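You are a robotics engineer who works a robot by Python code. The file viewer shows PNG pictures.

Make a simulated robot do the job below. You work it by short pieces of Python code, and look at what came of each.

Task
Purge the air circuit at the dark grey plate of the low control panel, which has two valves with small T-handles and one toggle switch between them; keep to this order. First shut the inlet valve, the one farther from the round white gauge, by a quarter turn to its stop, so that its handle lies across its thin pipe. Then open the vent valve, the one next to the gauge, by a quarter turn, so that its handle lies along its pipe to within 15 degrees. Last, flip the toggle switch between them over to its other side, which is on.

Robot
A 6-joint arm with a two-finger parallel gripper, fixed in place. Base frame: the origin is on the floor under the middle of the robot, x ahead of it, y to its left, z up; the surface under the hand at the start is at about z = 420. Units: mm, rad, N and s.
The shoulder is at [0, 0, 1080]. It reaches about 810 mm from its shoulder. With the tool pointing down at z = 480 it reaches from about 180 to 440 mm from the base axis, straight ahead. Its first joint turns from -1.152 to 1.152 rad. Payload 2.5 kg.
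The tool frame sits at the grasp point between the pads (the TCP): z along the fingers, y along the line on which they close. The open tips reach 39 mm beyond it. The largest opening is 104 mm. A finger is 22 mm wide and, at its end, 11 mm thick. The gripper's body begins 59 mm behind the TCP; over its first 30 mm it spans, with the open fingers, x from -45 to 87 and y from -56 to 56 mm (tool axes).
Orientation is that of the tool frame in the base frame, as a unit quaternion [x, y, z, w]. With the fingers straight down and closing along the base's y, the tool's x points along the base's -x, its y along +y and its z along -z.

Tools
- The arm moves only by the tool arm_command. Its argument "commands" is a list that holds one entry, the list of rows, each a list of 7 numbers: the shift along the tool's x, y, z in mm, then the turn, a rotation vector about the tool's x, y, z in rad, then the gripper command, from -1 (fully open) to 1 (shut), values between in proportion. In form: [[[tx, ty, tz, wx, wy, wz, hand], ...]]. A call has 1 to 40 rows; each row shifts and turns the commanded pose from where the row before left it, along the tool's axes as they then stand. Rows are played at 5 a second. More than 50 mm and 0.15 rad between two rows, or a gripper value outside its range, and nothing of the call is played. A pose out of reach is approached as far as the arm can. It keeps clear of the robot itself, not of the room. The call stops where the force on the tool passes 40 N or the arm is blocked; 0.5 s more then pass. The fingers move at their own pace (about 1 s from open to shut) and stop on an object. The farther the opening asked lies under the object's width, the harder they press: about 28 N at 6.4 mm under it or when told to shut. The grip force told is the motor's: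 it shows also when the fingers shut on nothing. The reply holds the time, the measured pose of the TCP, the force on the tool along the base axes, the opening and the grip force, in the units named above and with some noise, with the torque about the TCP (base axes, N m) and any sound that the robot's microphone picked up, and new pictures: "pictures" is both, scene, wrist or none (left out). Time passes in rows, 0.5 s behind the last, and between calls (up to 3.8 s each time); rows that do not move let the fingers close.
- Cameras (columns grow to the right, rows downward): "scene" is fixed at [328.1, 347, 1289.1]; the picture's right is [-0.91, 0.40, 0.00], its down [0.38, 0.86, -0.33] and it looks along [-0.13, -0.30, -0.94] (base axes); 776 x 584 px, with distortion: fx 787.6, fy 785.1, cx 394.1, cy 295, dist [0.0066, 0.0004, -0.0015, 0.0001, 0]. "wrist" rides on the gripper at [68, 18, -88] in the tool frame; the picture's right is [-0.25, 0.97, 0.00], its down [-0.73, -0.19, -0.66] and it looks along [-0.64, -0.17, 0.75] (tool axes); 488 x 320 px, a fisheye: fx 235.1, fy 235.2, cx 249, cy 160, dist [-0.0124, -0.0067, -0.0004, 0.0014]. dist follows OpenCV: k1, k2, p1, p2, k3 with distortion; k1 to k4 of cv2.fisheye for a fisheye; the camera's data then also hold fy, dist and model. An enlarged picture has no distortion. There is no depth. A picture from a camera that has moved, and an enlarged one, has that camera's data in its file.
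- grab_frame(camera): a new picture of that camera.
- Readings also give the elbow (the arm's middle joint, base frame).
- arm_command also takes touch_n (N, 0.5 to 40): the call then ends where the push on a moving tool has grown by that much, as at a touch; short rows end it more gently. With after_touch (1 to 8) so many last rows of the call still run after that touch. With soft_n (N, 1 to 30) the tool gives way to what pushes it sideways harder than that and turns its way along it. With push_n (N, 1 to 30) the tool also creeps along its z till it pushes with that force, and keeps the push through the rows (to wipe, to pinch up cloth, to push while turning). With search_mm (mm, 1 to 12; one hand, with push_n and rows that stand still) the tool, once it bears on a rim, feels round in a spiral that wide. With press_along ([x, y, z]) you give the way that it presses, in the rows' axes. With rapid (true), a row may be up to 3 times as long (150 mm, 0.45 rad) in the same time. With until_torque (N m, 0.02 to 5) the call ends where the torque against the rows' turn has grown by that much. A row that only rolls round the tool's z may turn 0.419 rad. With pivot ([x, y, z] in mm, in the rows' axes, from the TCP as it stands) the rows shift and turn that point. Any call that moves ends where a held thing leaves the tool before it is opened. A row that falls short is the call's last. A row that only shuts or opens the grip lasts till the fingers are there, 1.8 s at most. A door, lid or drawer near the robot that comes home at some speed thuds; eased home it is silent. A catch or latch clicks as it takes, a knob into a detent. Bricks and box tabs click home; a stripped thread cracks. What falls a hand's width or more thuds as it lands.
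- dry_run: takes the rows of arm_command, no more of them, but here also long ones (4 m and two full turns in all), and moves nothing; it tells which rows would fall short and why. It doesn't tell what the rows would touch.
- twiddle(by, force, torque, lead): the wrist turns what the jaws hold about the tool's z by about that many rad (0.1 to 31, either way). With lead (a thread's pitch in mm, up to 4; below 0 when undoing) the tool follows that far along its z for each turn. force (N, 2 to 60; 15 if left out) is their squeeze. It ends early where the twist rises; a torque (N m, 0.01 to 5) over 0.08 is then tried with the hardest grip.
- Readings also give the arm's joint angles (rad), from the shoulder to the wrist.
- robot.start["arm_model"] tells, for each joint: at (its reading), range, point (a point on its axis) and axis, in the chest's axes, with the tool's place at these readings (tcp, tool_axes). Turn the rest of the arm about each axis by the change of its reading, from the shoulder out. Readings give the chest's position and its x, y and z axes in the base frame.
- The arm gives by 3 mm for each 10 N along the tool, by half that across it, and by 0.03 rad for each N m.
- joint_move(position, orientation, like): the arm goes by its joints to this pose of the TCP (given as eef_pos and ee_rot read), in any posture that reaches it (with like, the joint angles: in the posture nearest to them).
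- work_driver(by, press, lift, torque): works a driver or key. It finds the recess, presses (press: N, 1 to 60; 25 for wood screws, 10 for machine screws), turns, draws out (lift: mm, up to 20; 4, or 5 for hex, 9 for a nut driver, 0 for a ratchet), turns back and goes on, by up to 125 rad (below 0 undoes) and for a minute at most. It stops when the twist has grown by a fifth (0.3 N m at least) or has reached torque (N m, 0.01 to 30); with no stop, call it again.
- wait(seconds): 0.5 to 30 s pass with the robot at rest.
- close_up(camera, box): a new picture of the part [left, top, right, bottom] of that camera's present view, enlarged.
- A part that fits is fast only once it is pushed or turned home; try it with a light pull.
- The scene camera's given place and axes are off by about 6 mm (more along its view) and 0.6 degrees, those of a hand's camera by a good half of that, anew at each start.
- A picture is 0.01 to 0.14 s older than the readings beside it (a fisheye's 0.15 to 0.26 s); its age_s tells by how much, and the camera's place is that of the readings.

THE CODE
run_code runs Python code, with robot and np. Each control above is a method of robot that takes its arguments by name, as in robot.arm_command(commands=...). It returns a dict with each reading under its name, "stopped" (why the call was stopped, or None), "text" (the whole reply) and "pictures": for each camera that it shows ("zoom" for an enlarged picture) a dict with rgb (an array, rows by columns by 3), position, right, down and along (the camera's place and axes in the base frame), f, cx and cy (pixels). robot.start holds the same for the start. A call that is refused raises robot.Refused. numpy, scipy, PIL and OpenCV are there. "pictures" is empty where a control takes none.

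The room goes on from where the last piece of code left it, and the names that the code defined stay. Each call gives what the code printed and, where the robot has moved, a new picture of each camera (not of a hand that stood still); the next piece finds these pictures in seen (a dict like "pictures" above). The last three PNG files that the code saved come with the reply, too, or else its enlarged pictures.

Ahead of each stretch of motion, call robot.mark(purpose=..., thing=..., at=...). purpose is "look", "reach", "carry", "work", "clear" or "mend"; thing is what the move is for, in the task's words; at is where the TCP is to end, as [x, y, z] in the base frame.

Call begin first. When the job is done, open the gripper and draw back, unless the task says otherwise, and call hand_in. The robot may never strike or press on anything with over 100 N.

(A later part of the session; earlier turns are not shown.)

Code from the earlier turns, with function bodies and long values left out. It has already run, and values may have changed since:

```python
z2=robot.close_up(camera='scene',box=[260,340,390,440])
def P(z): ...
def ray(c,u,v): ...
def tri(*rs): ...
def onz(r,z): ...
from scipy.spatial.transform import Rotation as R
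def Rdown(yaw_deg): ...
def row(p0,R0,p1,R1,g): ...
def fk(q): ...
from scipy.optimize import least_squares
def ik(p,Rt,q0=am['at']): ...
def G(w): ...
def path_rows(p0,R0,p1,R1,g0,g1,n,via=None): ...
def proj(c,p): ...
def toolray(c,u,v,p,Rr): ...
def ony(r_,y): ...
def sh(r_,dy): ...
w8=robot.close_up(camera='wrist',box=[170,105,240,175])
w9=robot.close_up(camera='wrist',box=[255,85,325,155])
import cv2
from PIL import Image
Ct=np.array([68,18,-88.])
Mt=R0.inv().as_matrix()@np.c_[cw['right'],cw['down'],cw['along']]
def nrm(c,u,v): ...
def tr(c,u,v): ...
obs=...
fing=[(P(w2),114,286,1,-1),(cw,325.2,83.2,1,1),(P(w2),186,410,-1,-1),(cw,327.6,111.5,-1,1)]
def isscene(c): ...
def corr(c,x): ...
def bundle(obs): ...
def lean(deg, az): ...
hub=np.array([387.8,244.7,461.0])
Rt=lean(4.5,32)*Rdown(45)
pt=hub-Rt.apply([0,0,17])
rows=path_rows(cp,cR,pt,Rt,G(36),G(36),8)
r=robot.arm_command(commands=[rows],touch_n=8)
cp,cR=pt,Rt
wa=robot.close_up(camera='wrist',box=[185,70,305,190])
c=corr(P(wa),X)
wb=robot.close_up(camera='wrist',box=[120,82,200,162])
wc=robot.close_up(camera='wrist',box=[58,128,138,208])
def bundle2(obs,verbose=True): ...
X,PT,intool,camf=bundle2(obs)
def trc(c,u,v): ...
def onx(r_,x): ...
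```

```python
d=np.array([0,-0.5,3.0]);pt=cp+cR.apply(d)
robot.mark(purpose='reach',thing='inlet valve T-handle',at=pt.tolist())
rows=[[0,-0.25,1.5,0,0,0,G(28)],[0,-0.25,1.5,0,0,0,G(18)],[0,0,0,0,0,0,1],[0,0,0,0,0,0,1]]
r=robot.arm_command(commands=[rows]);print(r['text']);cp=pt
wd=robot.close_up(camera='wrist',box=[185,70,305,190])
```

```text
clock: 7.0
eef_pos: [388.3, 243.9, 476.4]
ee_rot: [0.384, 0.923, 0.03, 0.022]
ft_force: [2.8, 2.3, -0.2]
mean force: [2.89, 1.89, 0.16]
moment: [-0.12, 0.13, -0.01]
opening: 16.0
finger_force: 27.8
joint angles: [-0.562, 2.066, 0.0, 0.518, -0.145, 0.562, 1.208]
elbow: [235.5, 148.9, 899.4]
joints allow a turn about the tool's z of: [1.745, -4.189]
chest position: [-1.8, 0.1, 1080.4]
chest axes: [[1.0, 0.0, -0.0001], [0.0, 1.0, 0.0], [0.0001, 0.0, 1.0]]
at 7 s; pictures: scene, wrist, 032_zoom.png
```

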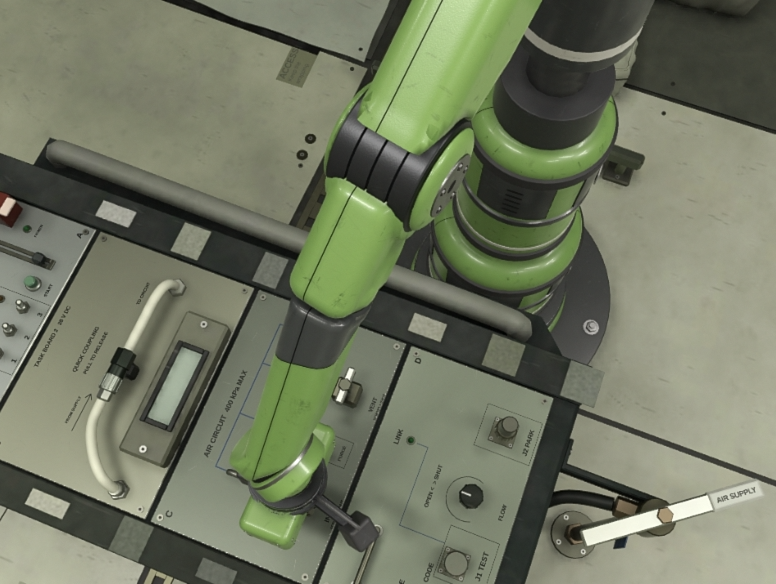

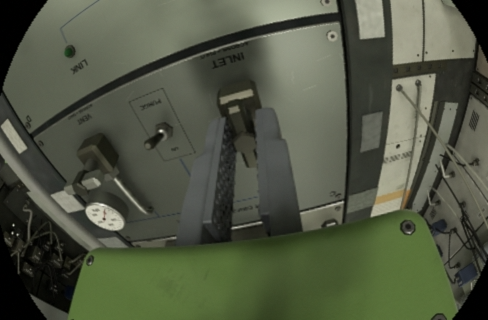

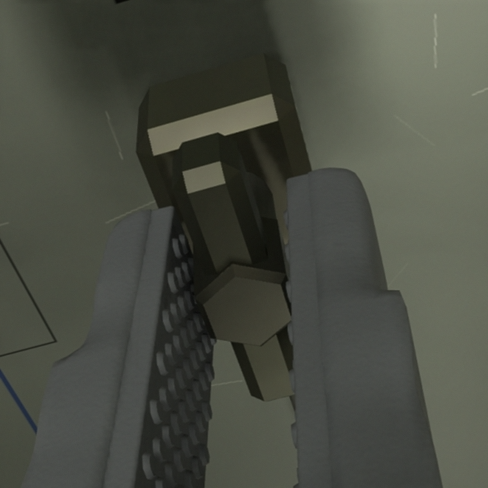

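```python
robot.mark(purpose='work',thing='inlet valve T-handle',at=cp.tolist())
steps=[0.04,0.07]+[0.1]*13+[0.07,0.05,0.04,0.04,0.03]
print(sum(steps))
r=robot.arm_command(commands=[[[0,0,0,0,0,s,1] for s in steps]],until_torque=0.35);print(r['text'],r['stopped'])
def yaw(r):
    y=R.from_quat(r['ee_rot']).apply([0,1,0]);return np.degrees(np.arctan2(y[1],y[0]))
print(yaw(r))
we=robot.close_up(camera='wrist',box=[185,70,305,190])
```

```text
1.6400000000000001
clock: 11.3
eef_pos: [386.7, 244.2, 476.2]
ee_rot: [0.936, 0.351, 0.037, -0.01]
ft_force: [-4.3, 0.6, 0.9]
moment: [0.05, 0.22, 0.13]
opening: 15.3
finger_force: 27.7
joint angles: [-0.562, 2.053, 0.0, 0.555, -0.124, 0.529, 2.843]
elbow: [237.2, 147.5, 903.4]
joints allow a turn about the tool's z of: [0.175, -5.76]
chest position: [-1.9, 0.1, 1080.4]
chest axes: [[1.0, 0.0, 0.0], [0.0, 1.0, 0.0], [0.0, 0.0, 1.0]] None
-48.903761702117315
at 11 s; pictures: scene, wrist, 035_zoom.png
```

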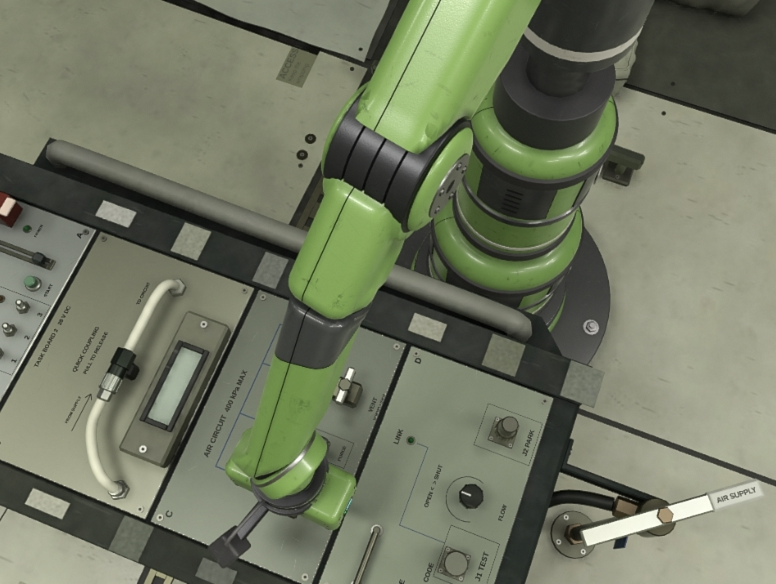

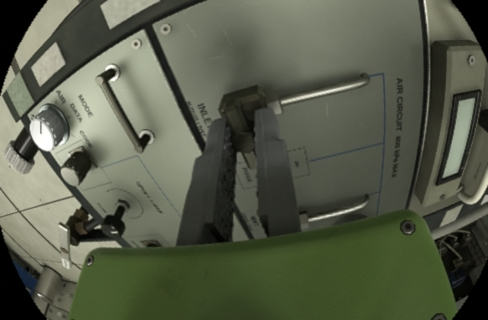

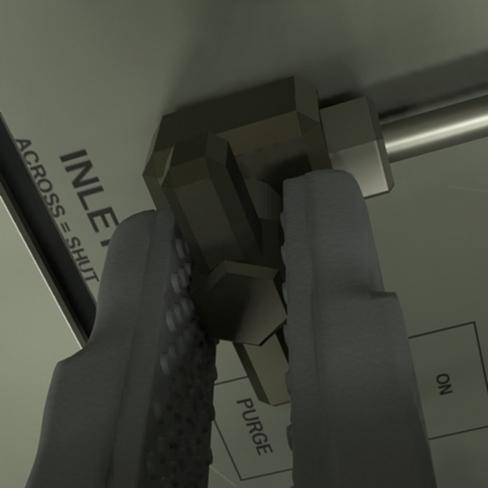

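```python
wf=robot.close_up(camera='wrist',box=[205,92,290,177])
def enh(z,name,g=2.2,s=2):
    a=np.clip(P(z)['rgb'].astype(float)*g,0,255).astype(np.uint8)
    Image.fromarray(a).resize((a.shape[1]*s,a.shape[0]*s),Image.BICUBIC).save(name)
enh(wf,'b.png');enh(wd,'c.png');enh(we,'d.png')
```

```text
at 11 s; pictures: b.png, c.png, d.png
```

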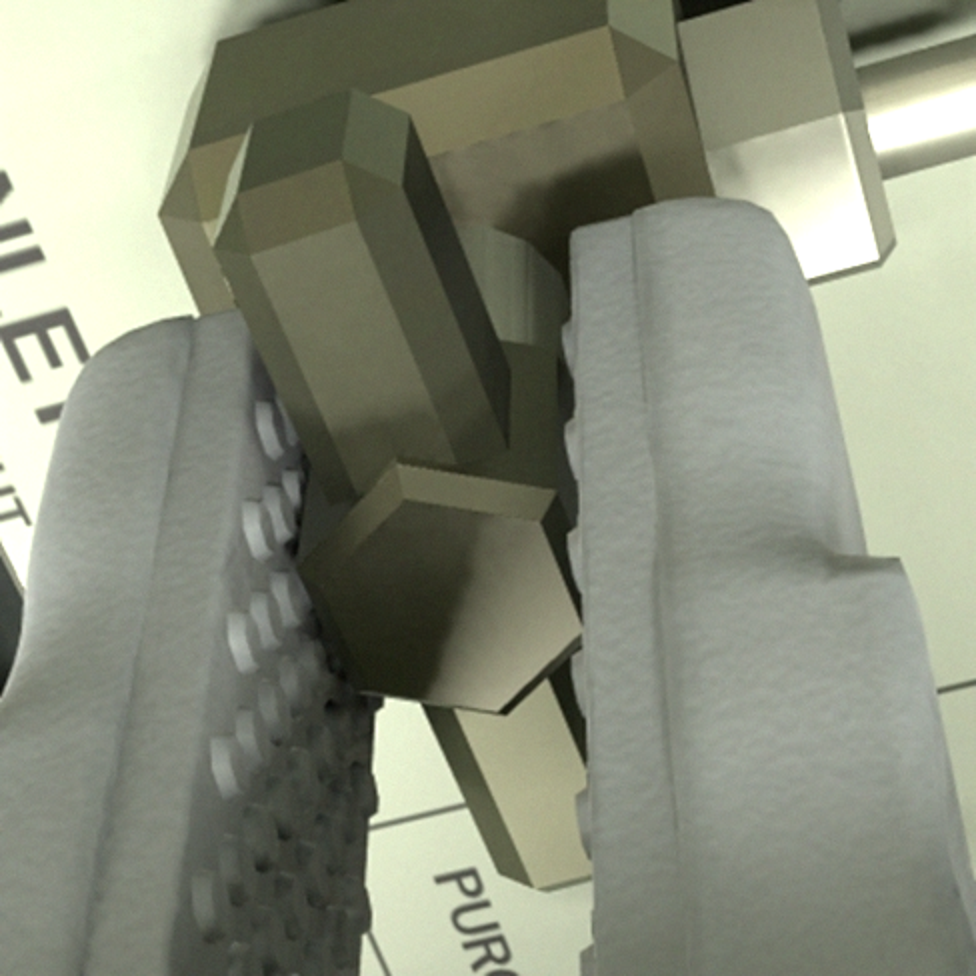

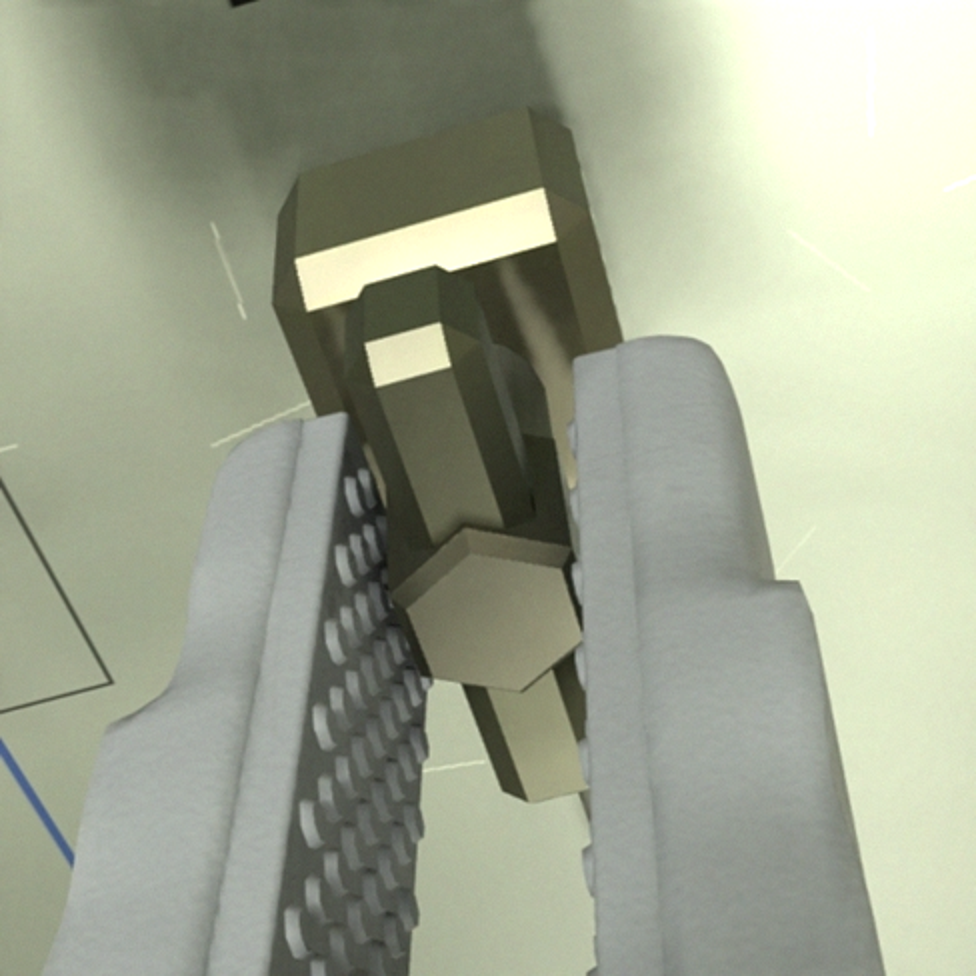

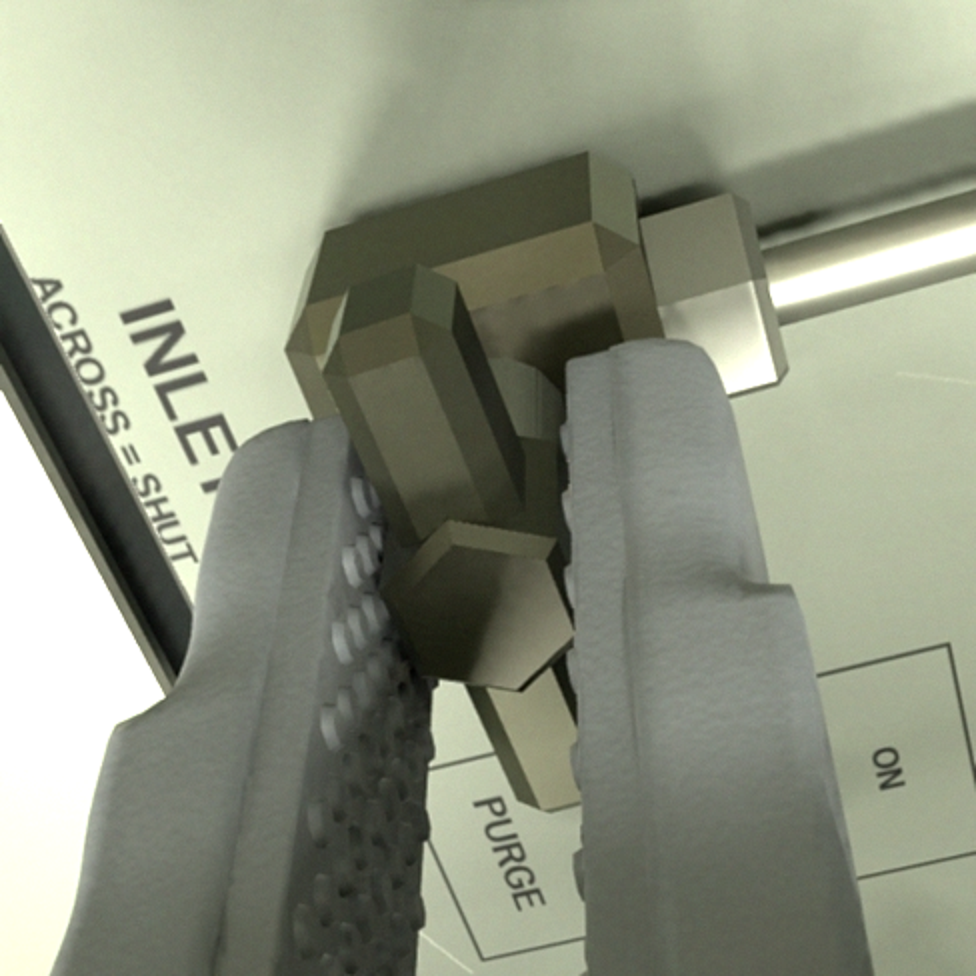

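```python
def az(z,a,b,h,s=2):
    c=corr(P(z),X);p=onz(ray(c,a[0]/s,a[1]/s),h);q=onz(ray(c,b[0]/s,b[1]/s),h);d=q-p
    return round(float(np.degrees(np.arctan2(d[1],d[0]))),1),round(float(np.linalg.norm(d)),1)
print('before',az(wd,(376,386),(529,800),464),'body edge',az(wd,(309,310),(555,240),440))
print('after',az(we,(357,377),(551,810),464),az(wf,(254,254),(539,888),464),'body edge',az(we,(326,232),(588,152),418))
for a,b in (('r3','r1'),('r4','r2'),('sD','sG'),('sG','sC'),('vent','inlet')):
    d=PT[b]-PT[a];print(a,b,np.degrees(np.arctan2(d[1],d[0])))
print(onx(trc(P(wd),346/2,413/2),X[12]),onx(trc(P(wd),573/2,358/2),X[12]))
```

```text
before (-45.0, 38.8) body edge (45.0, 19.8)
after (-134.0, 39.1) (-134.0, 39.1) body edge (-46.5, 24.4)
r3 r1 -44.94780725020848
r4 r2 -44.90003818194193
sD sG -45.0078902705415
sG sC 44.98538006055899
vent inlet 44.96938016675197
[10.345 -8.56  22.862] [10.345  8.431 23.049]
at 11 s; pictures: none, as the robot has not moved
```

```python
robot.mark(purpose='work',thing='inlet valve T-handle',at=cp.tolist())
r=robot.arm_command(commands=[[[0,0,0,0,0,0.025,1]]*4],until_torque=0.15);print(r['text'],r['stopped'],yaw(r))
wg=robot.close_up(camera='wrist',box=[185,70,305,190]);enh(wg,'d.png')
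```

```text
clock: 12.5
eef_pos: [386.9, 244.6, 476.2]
ee_rot: [0.952, 0.303, 0.035, -0.011]
ft_force: [-7.8, -0.4, 6.4]
moment: [0.08, 0.0, 0.12]
opening: 15.0
finger_force: 28.1
joint angles: [-0.564, 2.058, 0.0, 0.543, -0.127, 0.541, 2.944]
elbow: [233.3, 149.4, 900.9]
joints allow a turn about the tool's z of: [0.0, -5.934]
chest position: [-2.0, 0.1, 1080.4]
chest axes: [[1.0, 0.0, 0.0001], [0.0, 1.0, 0.0], [-0.0001, 0.0, 1.0]] None -54.690375133523744
at 12 s; pictures: scene, wrist, d.png
```

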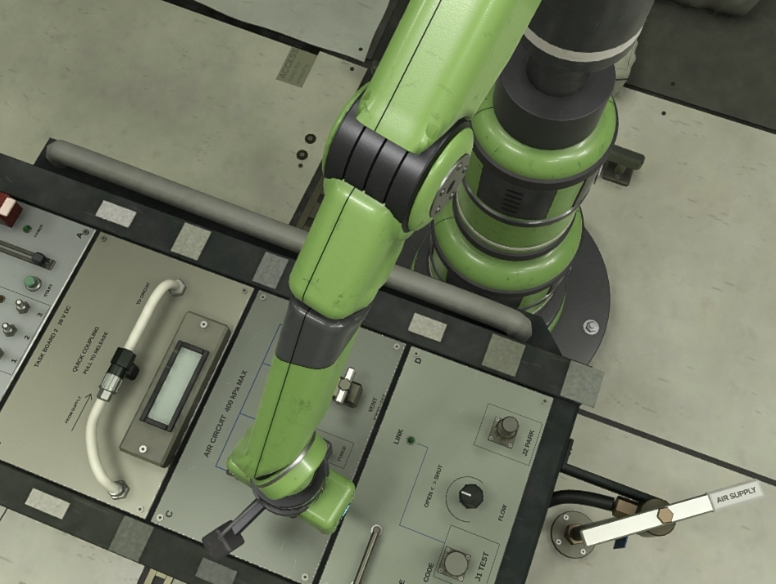

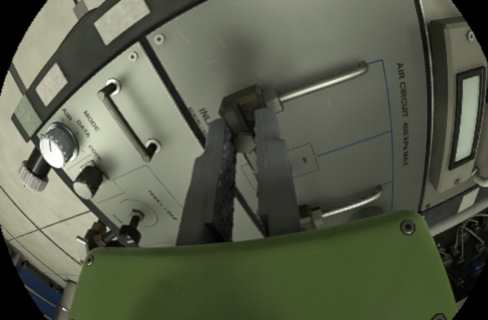

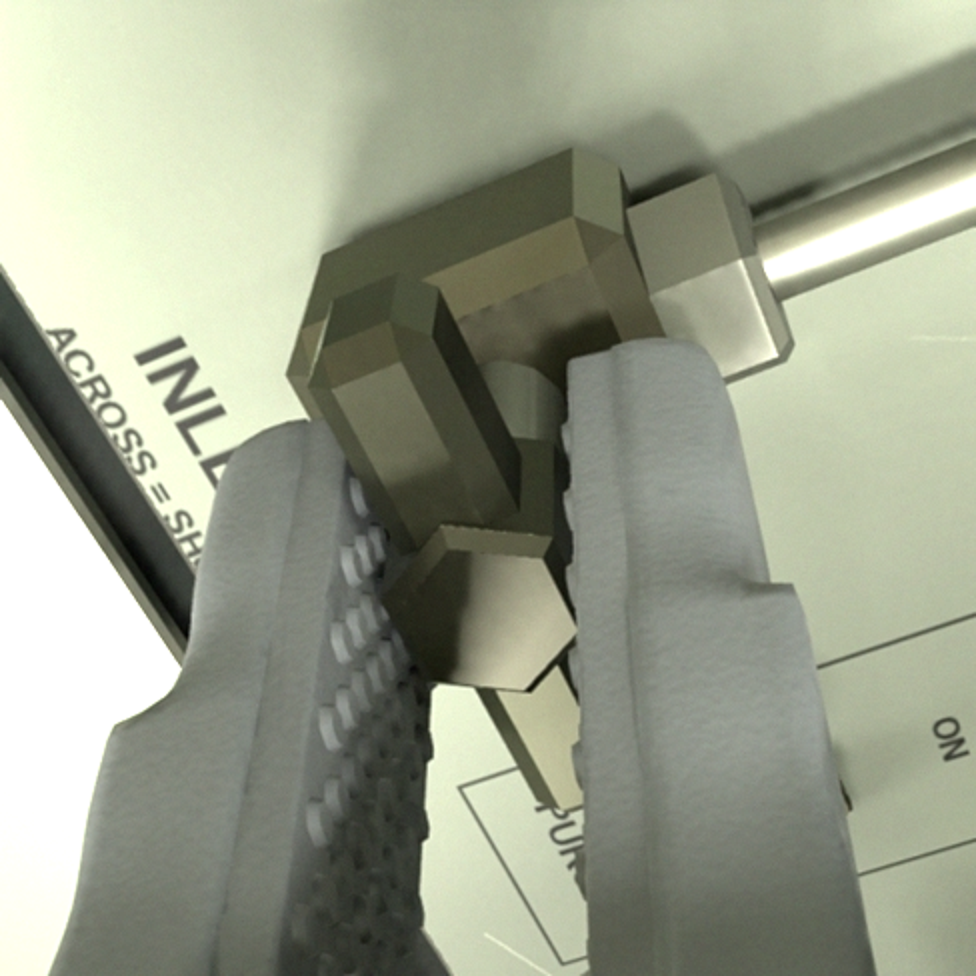

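```python
print('bar',az(wg,(333,388),(563,810),464),'body edge',az(wg,(324,255),(573,149),418),'rect',az(wg,(459,787),(562,963),417.5),az(wg,(459,787),(975,615),417.5))
print('prev rect',az(we,(432,768),(949,644),417.5),az(we,(430,843),(483,958),417.5))
wh=robot.close_up(camera='wrist',box=[200,40,420,240]);enh(wh,'d.png',1.7)
```

```text
bar (-135.9, 39.1) body edge (-46.1, 24.3) rect (-135.8, 29.3) (-46.0, 58.5)
prev rect (-46.6, 57.2) (-135.8, 18.9)
at 12 s; pictures: d.png
```

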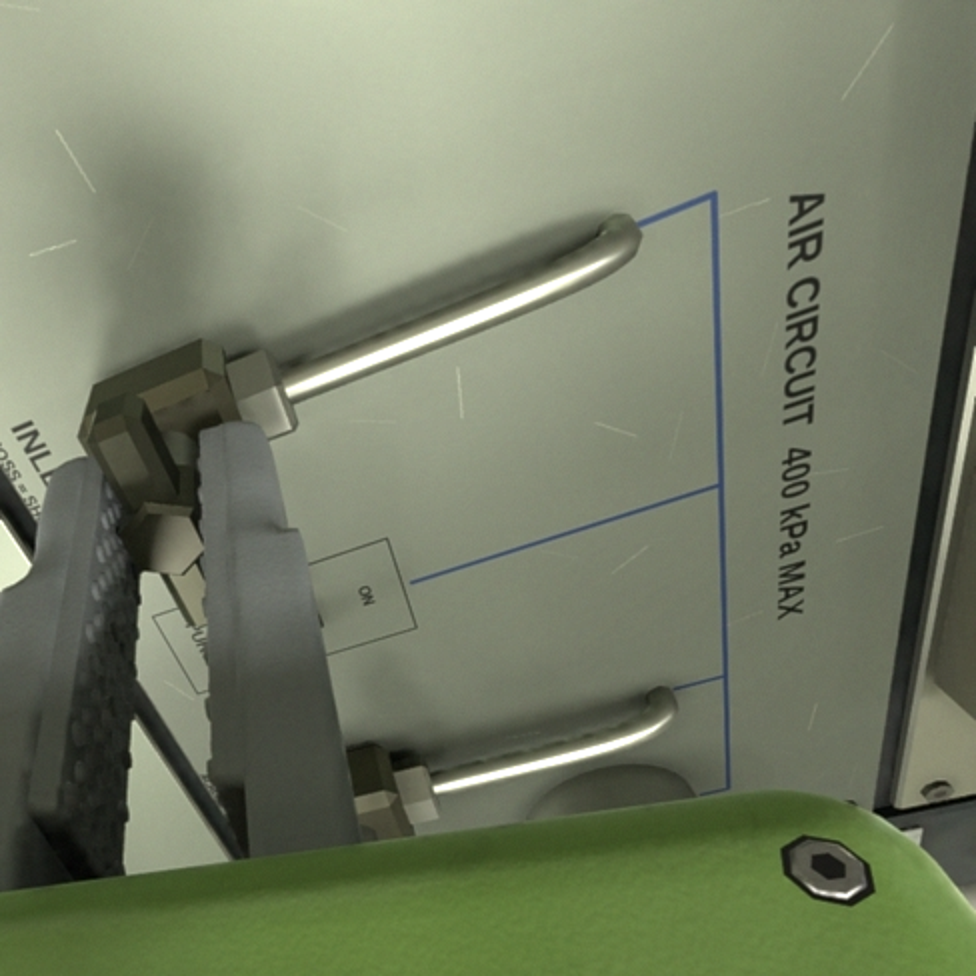

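```python
def bez_rows(p0,R0,c1,c2,p1,R1,g0,g1,n,r_from=0.15,r_to=0.75,g_from=0.0,g_to=0.5):
    p0,c1,c2,p1=[np.array(a,float) for a in (p0,c1,c2,p1)]
    ss=np.linspace(0,1,400)[:,None];B=(1-ss)**3*p0+3*(1-ss)**2*ss*c1+3*(1-ss)*ss**2*c2+ss**3*p1
    Lc=np.r_[0,np.cumsum(np.linalg.norm(np.diff(B,axis=0),axis=1))];Lc/=Lc[-1]
    rv=(R0.inv()*R1).as_rotvec();rows=[];poses=[];pp,Rp=p0,R0
    for i in range(1,n+1):
        t=i/n;s=t*t*(3-2*t)
        p=np.array([np.interp(s,Lc,B[:,k]) for k in range(3)])
        Rn=R0*R.from_rotvec(rv*np.clip((t-r_from)/(r_to-r_from),0,1))
        rows.append([float(x) for x in row(pp,Rp,p,Rn,g0+(g1-g0)*np.clip((t-g_from)/(g_to-g_from),0,1))]);pp,Rp=p,Rn;poses.append((p,Rn))
    return rows,poses
Rc=cR*R.from_rotvec([0,0,1.74])
print((Rc.inv()*R.from_quat(r['ee_rot'])).as_rotvec(),cp)
Rv=lean(-1.0,28)*Rdown(-45);pv=np.array([298.2,155.9,458])-Rv.apply([0,0,17])
rows,poses=bez_rows(cp,Rc,cp+[0,0,72],pv+[0,0,72],pv,Rv,G(36),G(36),16)
q=[-0.564,2.058,0,0.543,-0.127,0.541,2.944]
for p,Rn in poses:
    q,e=ik(p,Rn,q);print(p,q,round(e,2))
print(robot.dry_run(commands=[rows])['text'])
```

```text
[ 0.004 -0.005  0.   ] [386.516 243.765 474.919]
[386.491 243.74  476.989] [-0.56   2.059 -0.     0.538 -0.138  0.541  2.948] 0.0
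[386.144 243.394 482.82 ] [-0.56   2.019  0.     0.611 -0.128  0.502  2.958] 0.0
[384.725 241.98  491.68 ] [-0.559  1.967  0.     0.703 -0.116  0.462  2.955] 0.0
[381.215 238.484 502.353] [-0.556  1.908 -0.     0.811 -0.101  0.417  2.944] 0.0
[374.85  232.143 512.975] [-0.551  1.848  0.     0.93  -0.083  0.359  2.932] 0.0
[365.707 223.034 521.616] [-0.544  1.796  0.     1.047 -0.063  0.296  2.92 ] 0.0
[354.59  211.958 527.091] [-0.534  1.759  0.     1.151 -0.041  0.231  2.904] 0.0
[342.502 199.915 528.958] [-0.524  1.737  0.     1.235 -0.019  0.17   2.885] 0.0
[330.41  187.869 527.12 ] [-0.512  1.731 -0.     1.298  0.002  0.116  2.861] 0.0
[319.288 176.787 521.669] [-0.501  1.74  -0.     1.334  0.019  0.075  2.837] 0.0
[310.137 167.671 513.044] [-0.492  1.763 -0.     1.342  0.018  0.05   2.823] 0.0
[303.766 161.324 502.43 ] [-0.485  1.796  0.     1.323 -0.014  0.047  2.832] 0.0
[300.254 157.825 491.758] [-0.481  1.829  0.     1.294 -0.015  0.042  2.831] 0.0
[298.835 156.41  482.899] [-0.479  1.858 -0.     1.259 -0.017  0.048  2.828] 0.0
[298.487 156.064 477.068] [-0.479  1.878 -0.     1.232 -0.018  0.056  2.825] 0.0
[298.462 156.039 474.997] [-0.479  1.885  0.     1.222 -0.019  0.06   2.824] 0.0
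every row is in reach
at 12 s; pictures: scene, wrist
```

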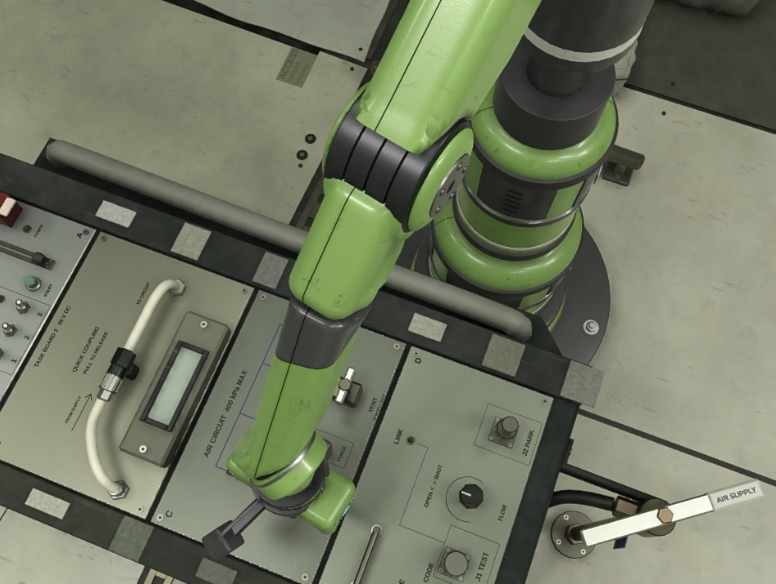

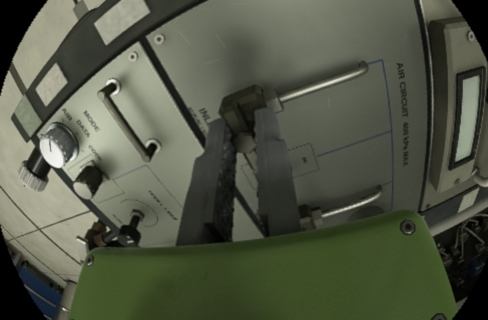

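```python
robot.mark(purpose='clear',thing='inlet valve T-handle',at=cp.tolist())
r=robot.arm_command(commands=[[[0,0,0,0,0,0,G(36)]]]);print(r['text'])
assert r['opening']>30
robot.mark(purpose='reach',thing='vent valve T-handle',at=pv.tolist())
r=robot.arm_command(commands=[rows]);print(r['text'],r['stopped'],yaw(r))
cp,cR=pv,Rv
wi=robot.close_up(camera='wrist',box=[185,70,305,190]);enh(wi,'d.png',1.8)
print(P(wi)['position']-R.from_quat(r['ee_rot']).apply(Ct),proj(corr(P(wi),X),PT['vent']))
```

```text
clock: 13.4
eef_pos: [385.5, 244.9, 477.3]
ee_rot: [0.952, 0.303, 0.035, -0.011]
ft_force: [0.3, 0.3, -0.5]
mean force: [0.02, -0.4, 0.02]
moment: [0.03, 0.01, 0.04]
opening: 35.6
finger_force: 0.1
joint angles: [-0.564, 2.056, 0.0, 0.545, -0.129, 0.539, 2.944]
elbow: [237.5, 153.0, 901.6]
joints allow a turn about the tool's z of: [0.0, -5.934]
chest position: [-1.9, 0.1, 1080.4]
chest axes: [[1.0, 0.0, 0.0], [0.0, 1.0, 0.0], [0.0, 0.0, 1.0]]
clock: 16.9
eef_pos: [302.5, 158.3, 475.3]
ee_rot: [0.923, 0.384, -0.007, 0.002]
ft_force: [0.8, -0.1, -0.2]
moment: [-0.02, 0.0, 0.04]
opening: 35.6
finger_force: 0.0
joint angles: [-0.487, 1.881, 0.0, 1.225, -0.051, 0.058, 2.861]
elbow: [271.1, 140.0, 952.9]
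joints allow a turn about the tool's z of: [0.349, -5.934]
chest position: [-1.9, 0.1, 1080.4]
chest axes: [[1.0, 0.0, 0.0], [0.0, 1.0, 0.0], [0.0, 0.0, 1.0]] None -44.82269055718171
[300.102 159.462 476.323] [258.258 326.603]
at 17 s; pictures: scene, wrist, d.png
```

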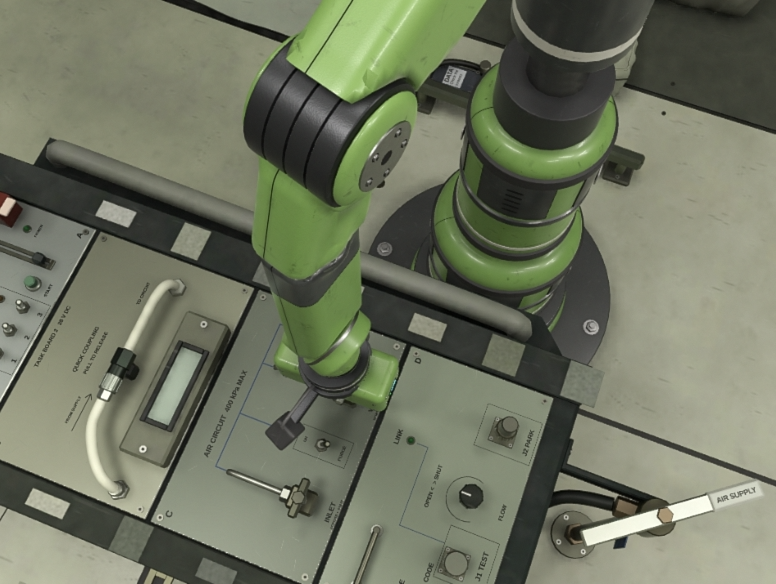

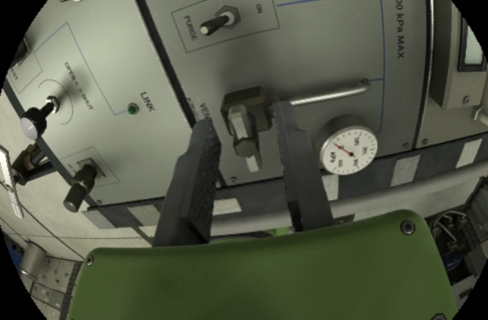

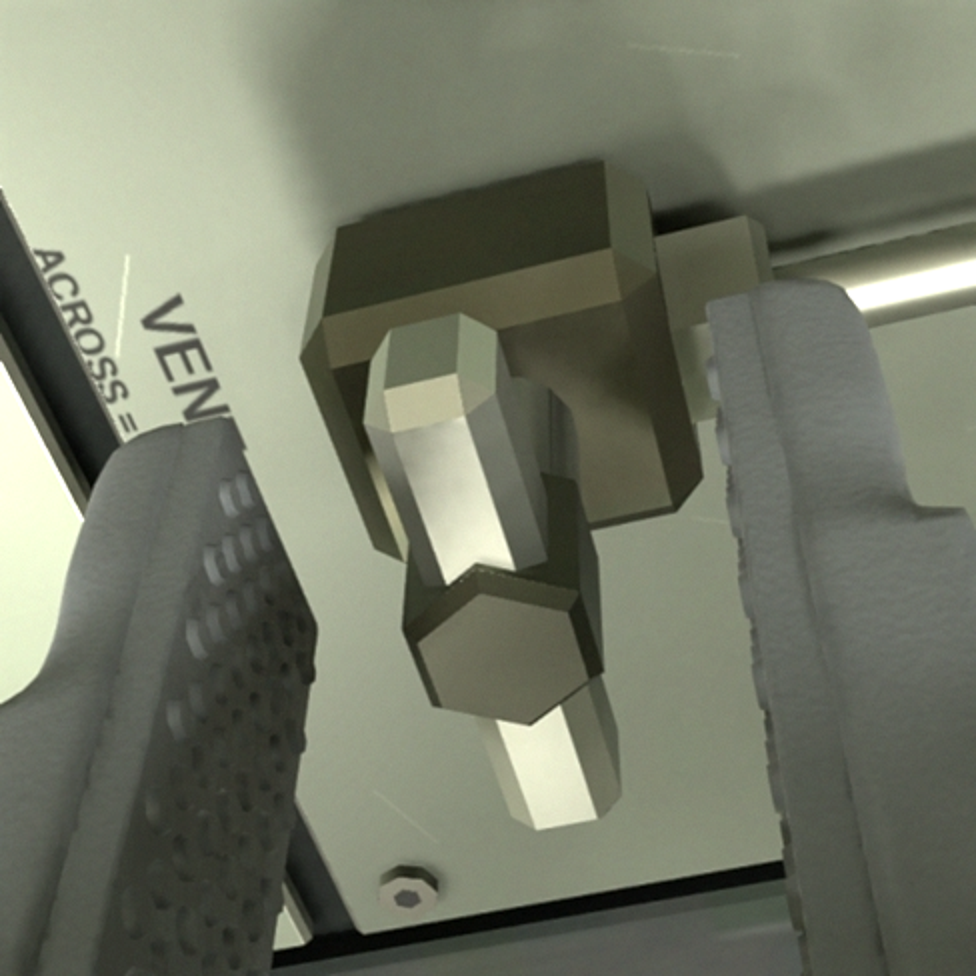

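```python
hx=np.array([(479,593),(570,611),(588,679),(531,722),(440,705),(419,641)])/2
def hubtool(c,hx,z):
    return np.array([onz(trc(c,*h),z) for h in hx])
ref=hubtool(P(wd),np.array([(470,554),(564,570),(583,639),(522,690),(429,675),(407,607)])/2,10.25)
def size(h): return np.mean([np.linalg.norm(h[i]-h[i+3]) for i in range(3)])
print('ref',ref.mean(0),size(ref))
for z in (7,9,11):
    h=hubtool(P(wi),hx,z);print(z,h.mean(0),size(h))
wj=robot.close_up(camera='wrist',box=[185,70,305,190]);print(P(wi)['position'],P(wj)['position'],seen['wrist']['position'])
zi=robot.close_up(camera='scene',box=[220,440,350,540])
wk=robot.close_up(camera='wrist',box=[180,0,260,60])
```

```text
ref [-1.743 -0.464 10.25 ] 12.941674565687933
7 [-2.545 -0.017  7.   ] 12.214361490597119
9 [-4.079 -0.448  9.   ] 12.467258695462428
11 [-5.613 -0.878 11.   ] 12.720155900327752
[361.8 195.8 563.3] [361.8 195.8 563.3] [361.8 195.8 563.3]
at 17 s; pictures: 048_zoom.png, 049_zoom.png, 050_zoom.png
```

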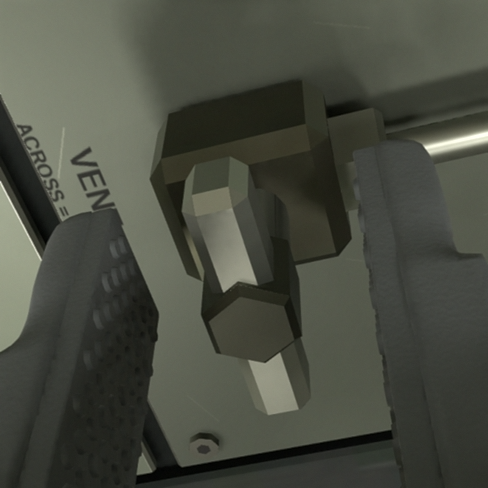

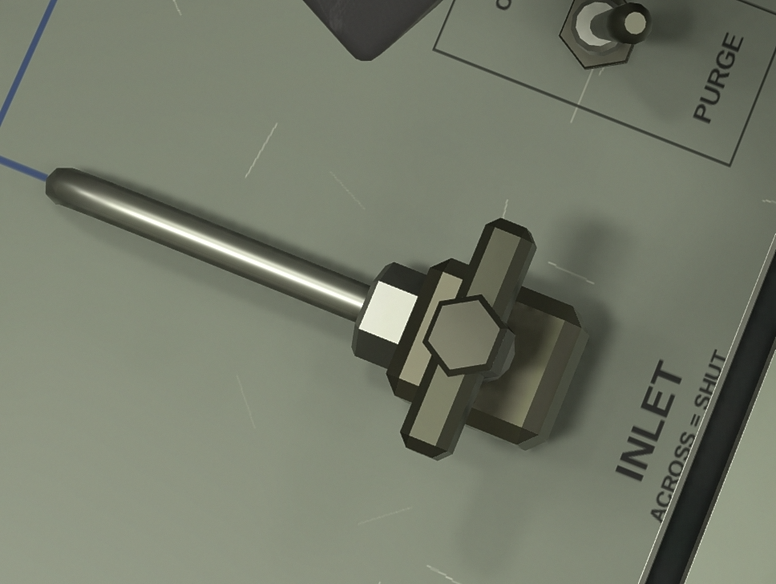

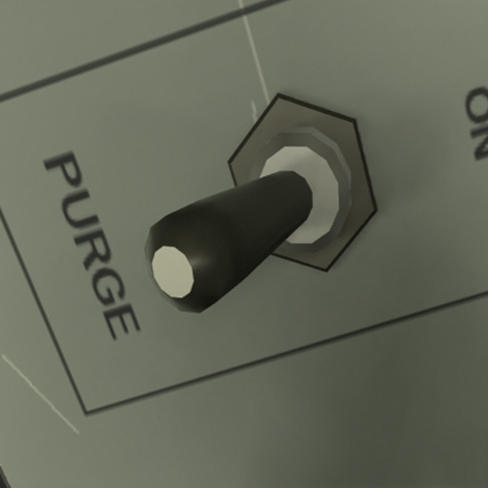

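```python
print('inlet',az(zi,(509,231),(427,442),464,s=1),'pipe',az(zi,(100,190),(350,295),430,s=1))
robot.mark(purpose='reach',thing='vent valve T-handle',at=pv.tolist())
rows=[[-2.2,-0.2,0,0,0,0,G(30)],[-1.4,-0.1,0,0,0,0,G(22)],[0,0,0,0,0,0,1],[0,0,0,0,0,0,1]]
r=robot.arm_command(commands=[rows]);print(r['text'])
wl=robot.close_up(camera='wrist',box=[185,70,305,190]);enh(wl,'d.png',1.8)
print(P(wl)['position']-R.from_quat(r['ee_rot']).apply(Ct))
```

```text
inlet (46.2, 38.4) pipe (134.1, 50.8)
clock: 18.6
eef_pos: [296.1, 154.0, 475.6]
ee_rot: [0.923, 0.384, -0.007, 0.002]
ft_force: [2.7, -4.3, -0.1]
mean force: [2.29, -3.54, 0.38]
moment: [-0.08, -0.06, -0.01]
opening: 14.6
finger_force: 27.9
joint angles: [-0.482, 1.88, 0.0, 1.248, -0.068, 0.031, 2.889]
elbow: [272.1, 142.0, 953.6]
joints allow a turn about the tool's z of: [0.524, -6.283]
chest position: [-1.9, 0.1, 1080.4]
chest axes: [[1.0, 0.0, 0.0], [0.0, 1.0, 0.0], [0.0, 0.0, 1.0]]
[297.402 155.462 476.523]
at 19 s; pictures: scene, wrist, d.png
```

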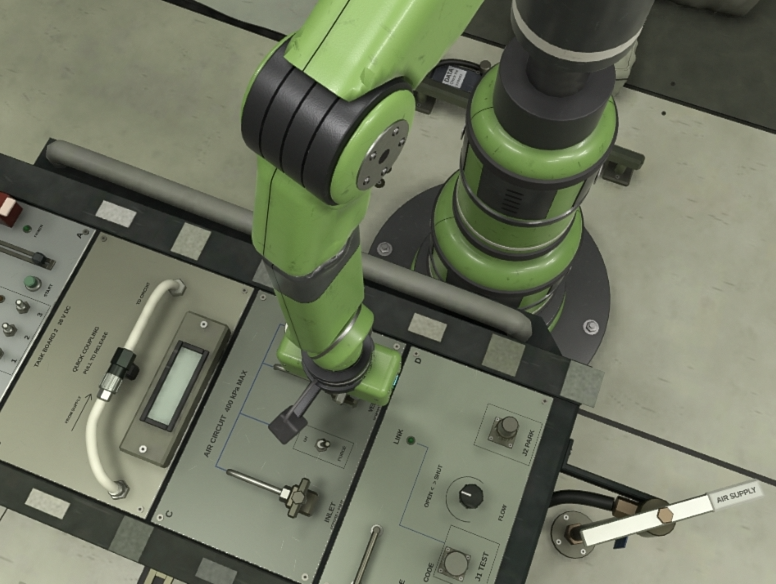

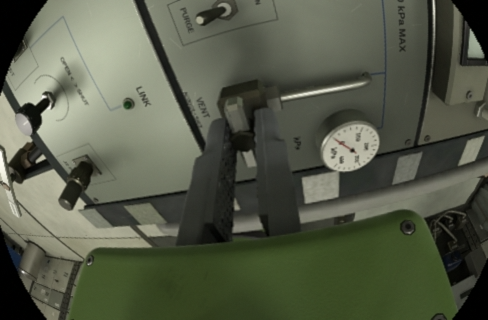

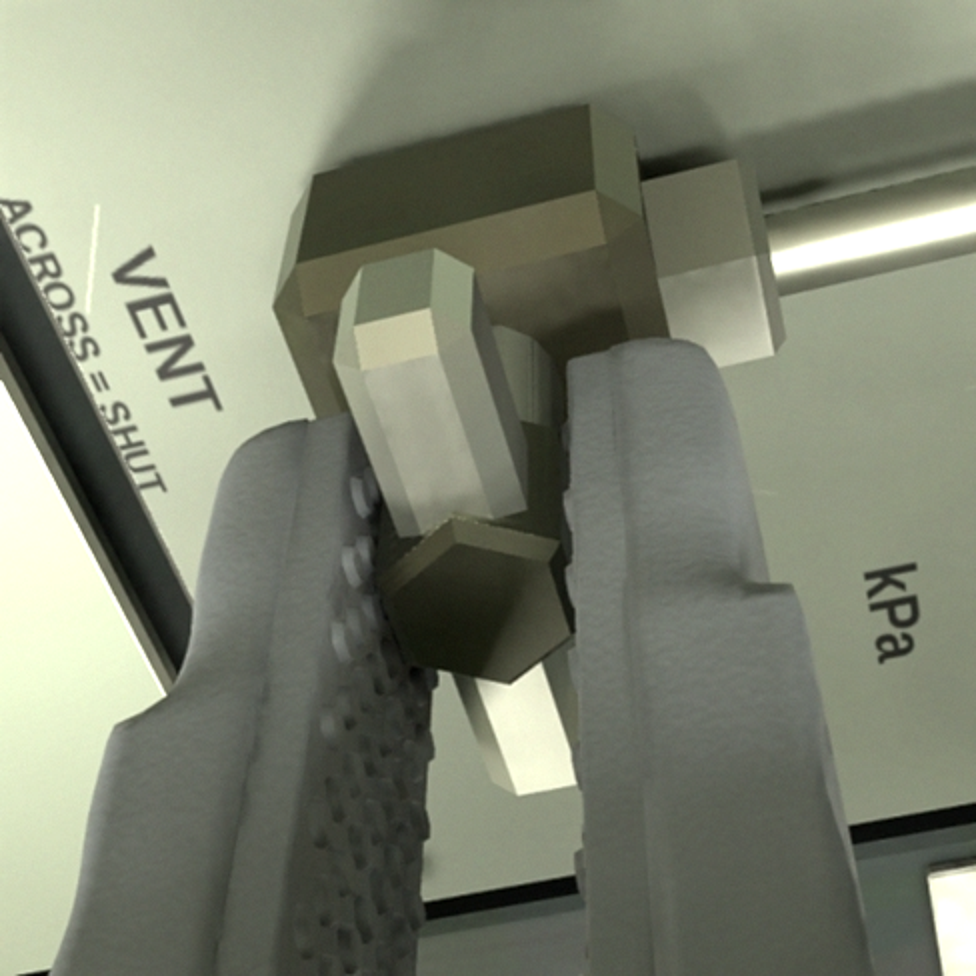

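```python
U=np.array([1,-1,0])/2**.5;V=np.array([1,1,0])/2**.5
def rect(z,center,half=28,ppm=12):
    c=corr(P(z),X);g=np.arange(-half*ppm,half*ppm)/ppm
    A,B=np.meshgrid(g,g);W=center+A[...,None]*V-B[...,None]*U
    d=W-c['position'];zz=d@c['along']
    return cv2.remap(P(z)['rgb'],(c['cx']+c['f']*(d@c['right'])/zz).astype('f'),(c['cy']+c['f']*(d@c['down'])/zz).astype('f'),cv2.INTER_CUBIC)
a=rect(zi,PT['inlet']-[0,0,4]);b=rect(z2,PT['vent']-[0,0,4])
im=np.hstack([a,b]).copy()
for y in (306,366): im[y,::4]=(255,0,0)
Image.fromarray(im).save('e.png')
for nm,i in (('inlet',a),('vent0',b)):
    g=i.astype(float).mean(2)
    for x in (130,180,490,540):
        pr=np.diff(g[280:395,x-12:x+12].mean(1));print(nm,x,280+pr[:55].argmax(),335+pr[55:].argmin())
```

```text
inlet 130 299 359
inlet 180 299 359
inlet 490 299 359
inlet 540 299 359
vent0 130 298 359
vent0 180 298 359
vent0 490 298 359
vent0 540 298 359
at 19 s; pictures: e.png
```

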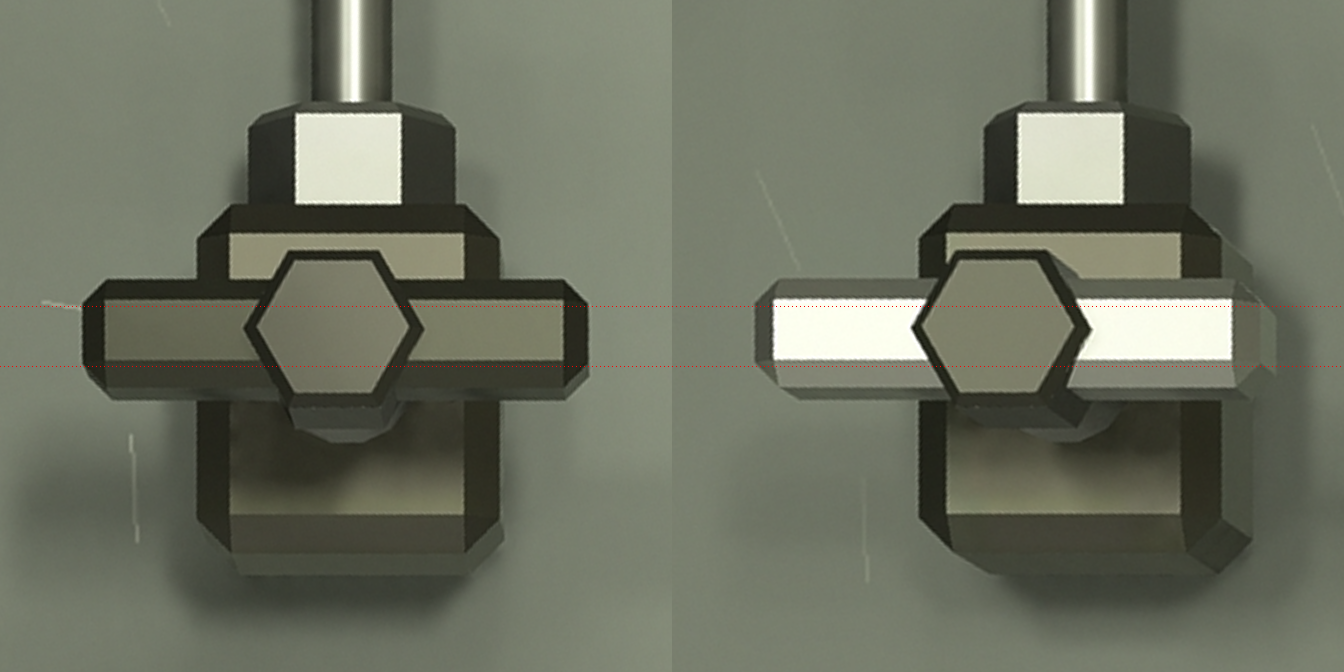

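```python
robot.mark(purpose='work',thing='vent valve T-handle',at=pv.tolist())
steps=[0.04,0.08]+[0.11]*12+[0.09,0.07,0.04]
print(sum(steps))
r=robot.arm_command(commands=[[[0,0,0,0,0,-s,1] for s in steps]],until_torque=0.35);print(r['text'],r['stopped'],yaw(r))
wm=robot.close_up(camera='wrist',box=[185,70,305,190]);enh(wm,'d.png',1.8)
print(P(wm)['position']-R.from_quat(r['ee_rot']).apply(Ct))
```

```text
1.6400000000000001
clock: 22.3
eef_pos: [300.0, 155.8, 475.1]
ee_rot: [0.351, 0.936, -0.004, -0.001]
ft_force: [5.1, -1.0, -0.3]
moment: [0.0, -0.27, -0.12]
opening: 15.3
finger_force: 28.1
joint angles: [-0.48, 1.881, 0.0, 1.239, -0.166, 0.033, 1.347]
elbow: [269.8, 143.6, 951.2]
joints allow a turn about the tool's z of: [2.269, -4.538]
chest position: [-1.8, 0.1, 1080.4]
chest axes: [[1.0, 0.0, -0.0001], [0.0, 1.0, 0.0], [0.0001, 0.0, 1.0]] None 48.88768963795127
[300.086 157.329 475.614]
at 22 s; pictures: scene, wrist, d.png
```

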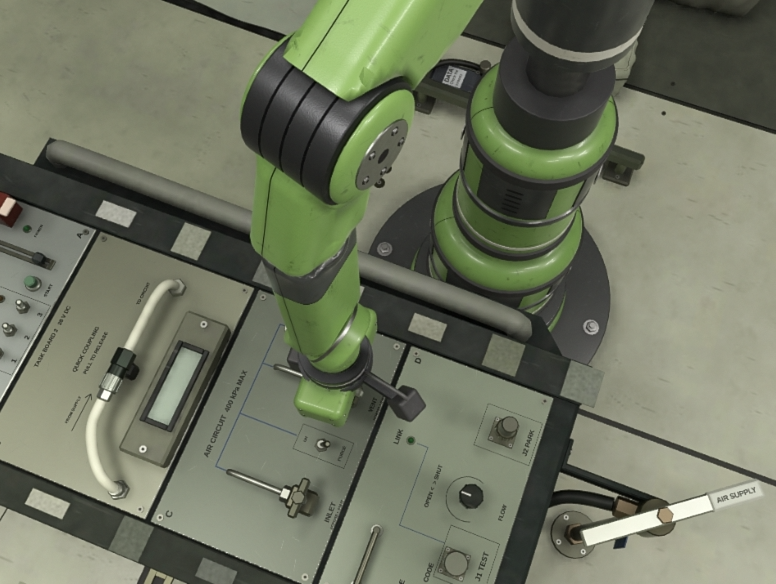

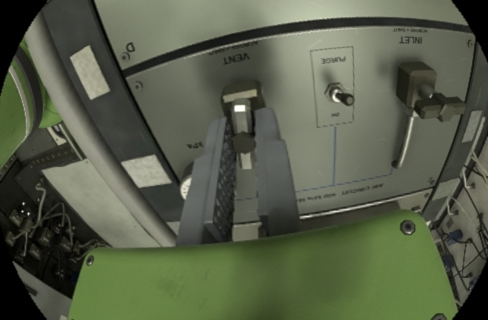

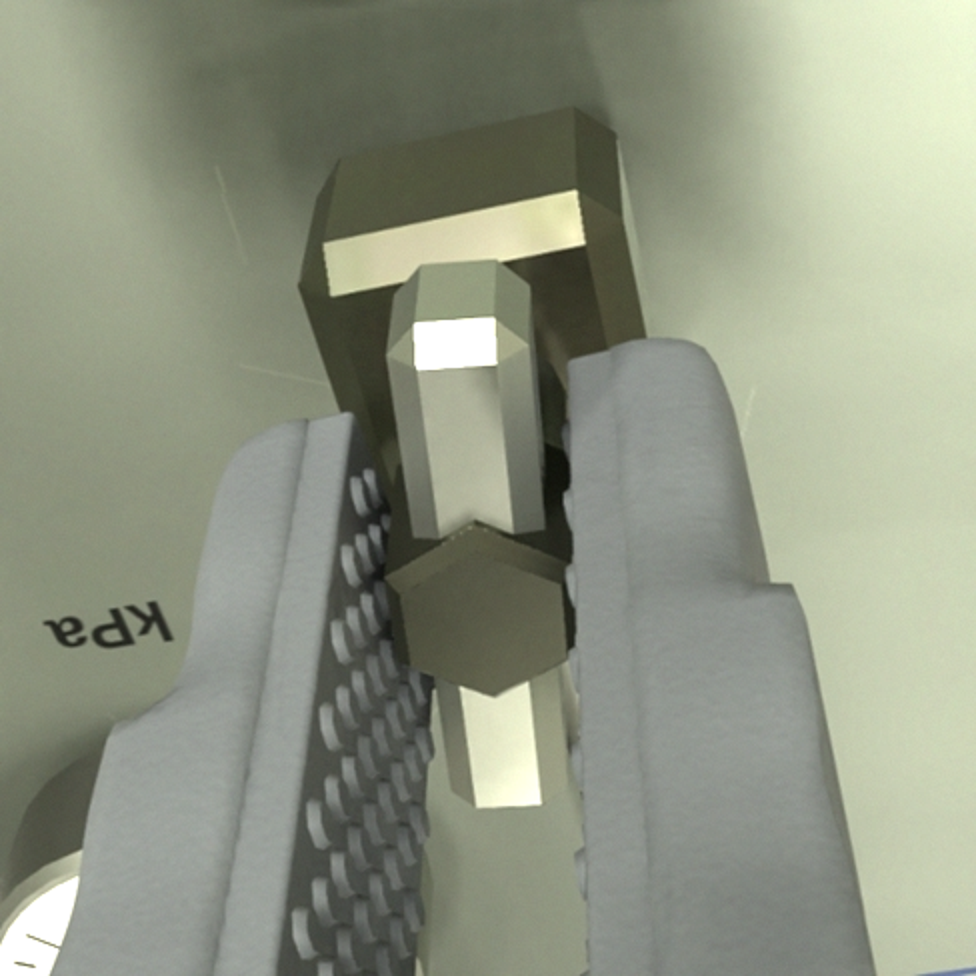

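```python
print('bar',az(wm,(415,370),(476,807),464),'body edge',az(wm,(329,296),(584,244),440))
wn=robot.close_up(camera='wrist',box=[298,45,382,135]);enh(wn,'d.png',1.6)
enh(wk,'b.png',1.8);enh(wb,'c.png',1.8)
```

```text
bar (-51.2, 38.8) body edge (46.5, 20.1)
at 22 s; pictures: d.png, b.png, c.png
```

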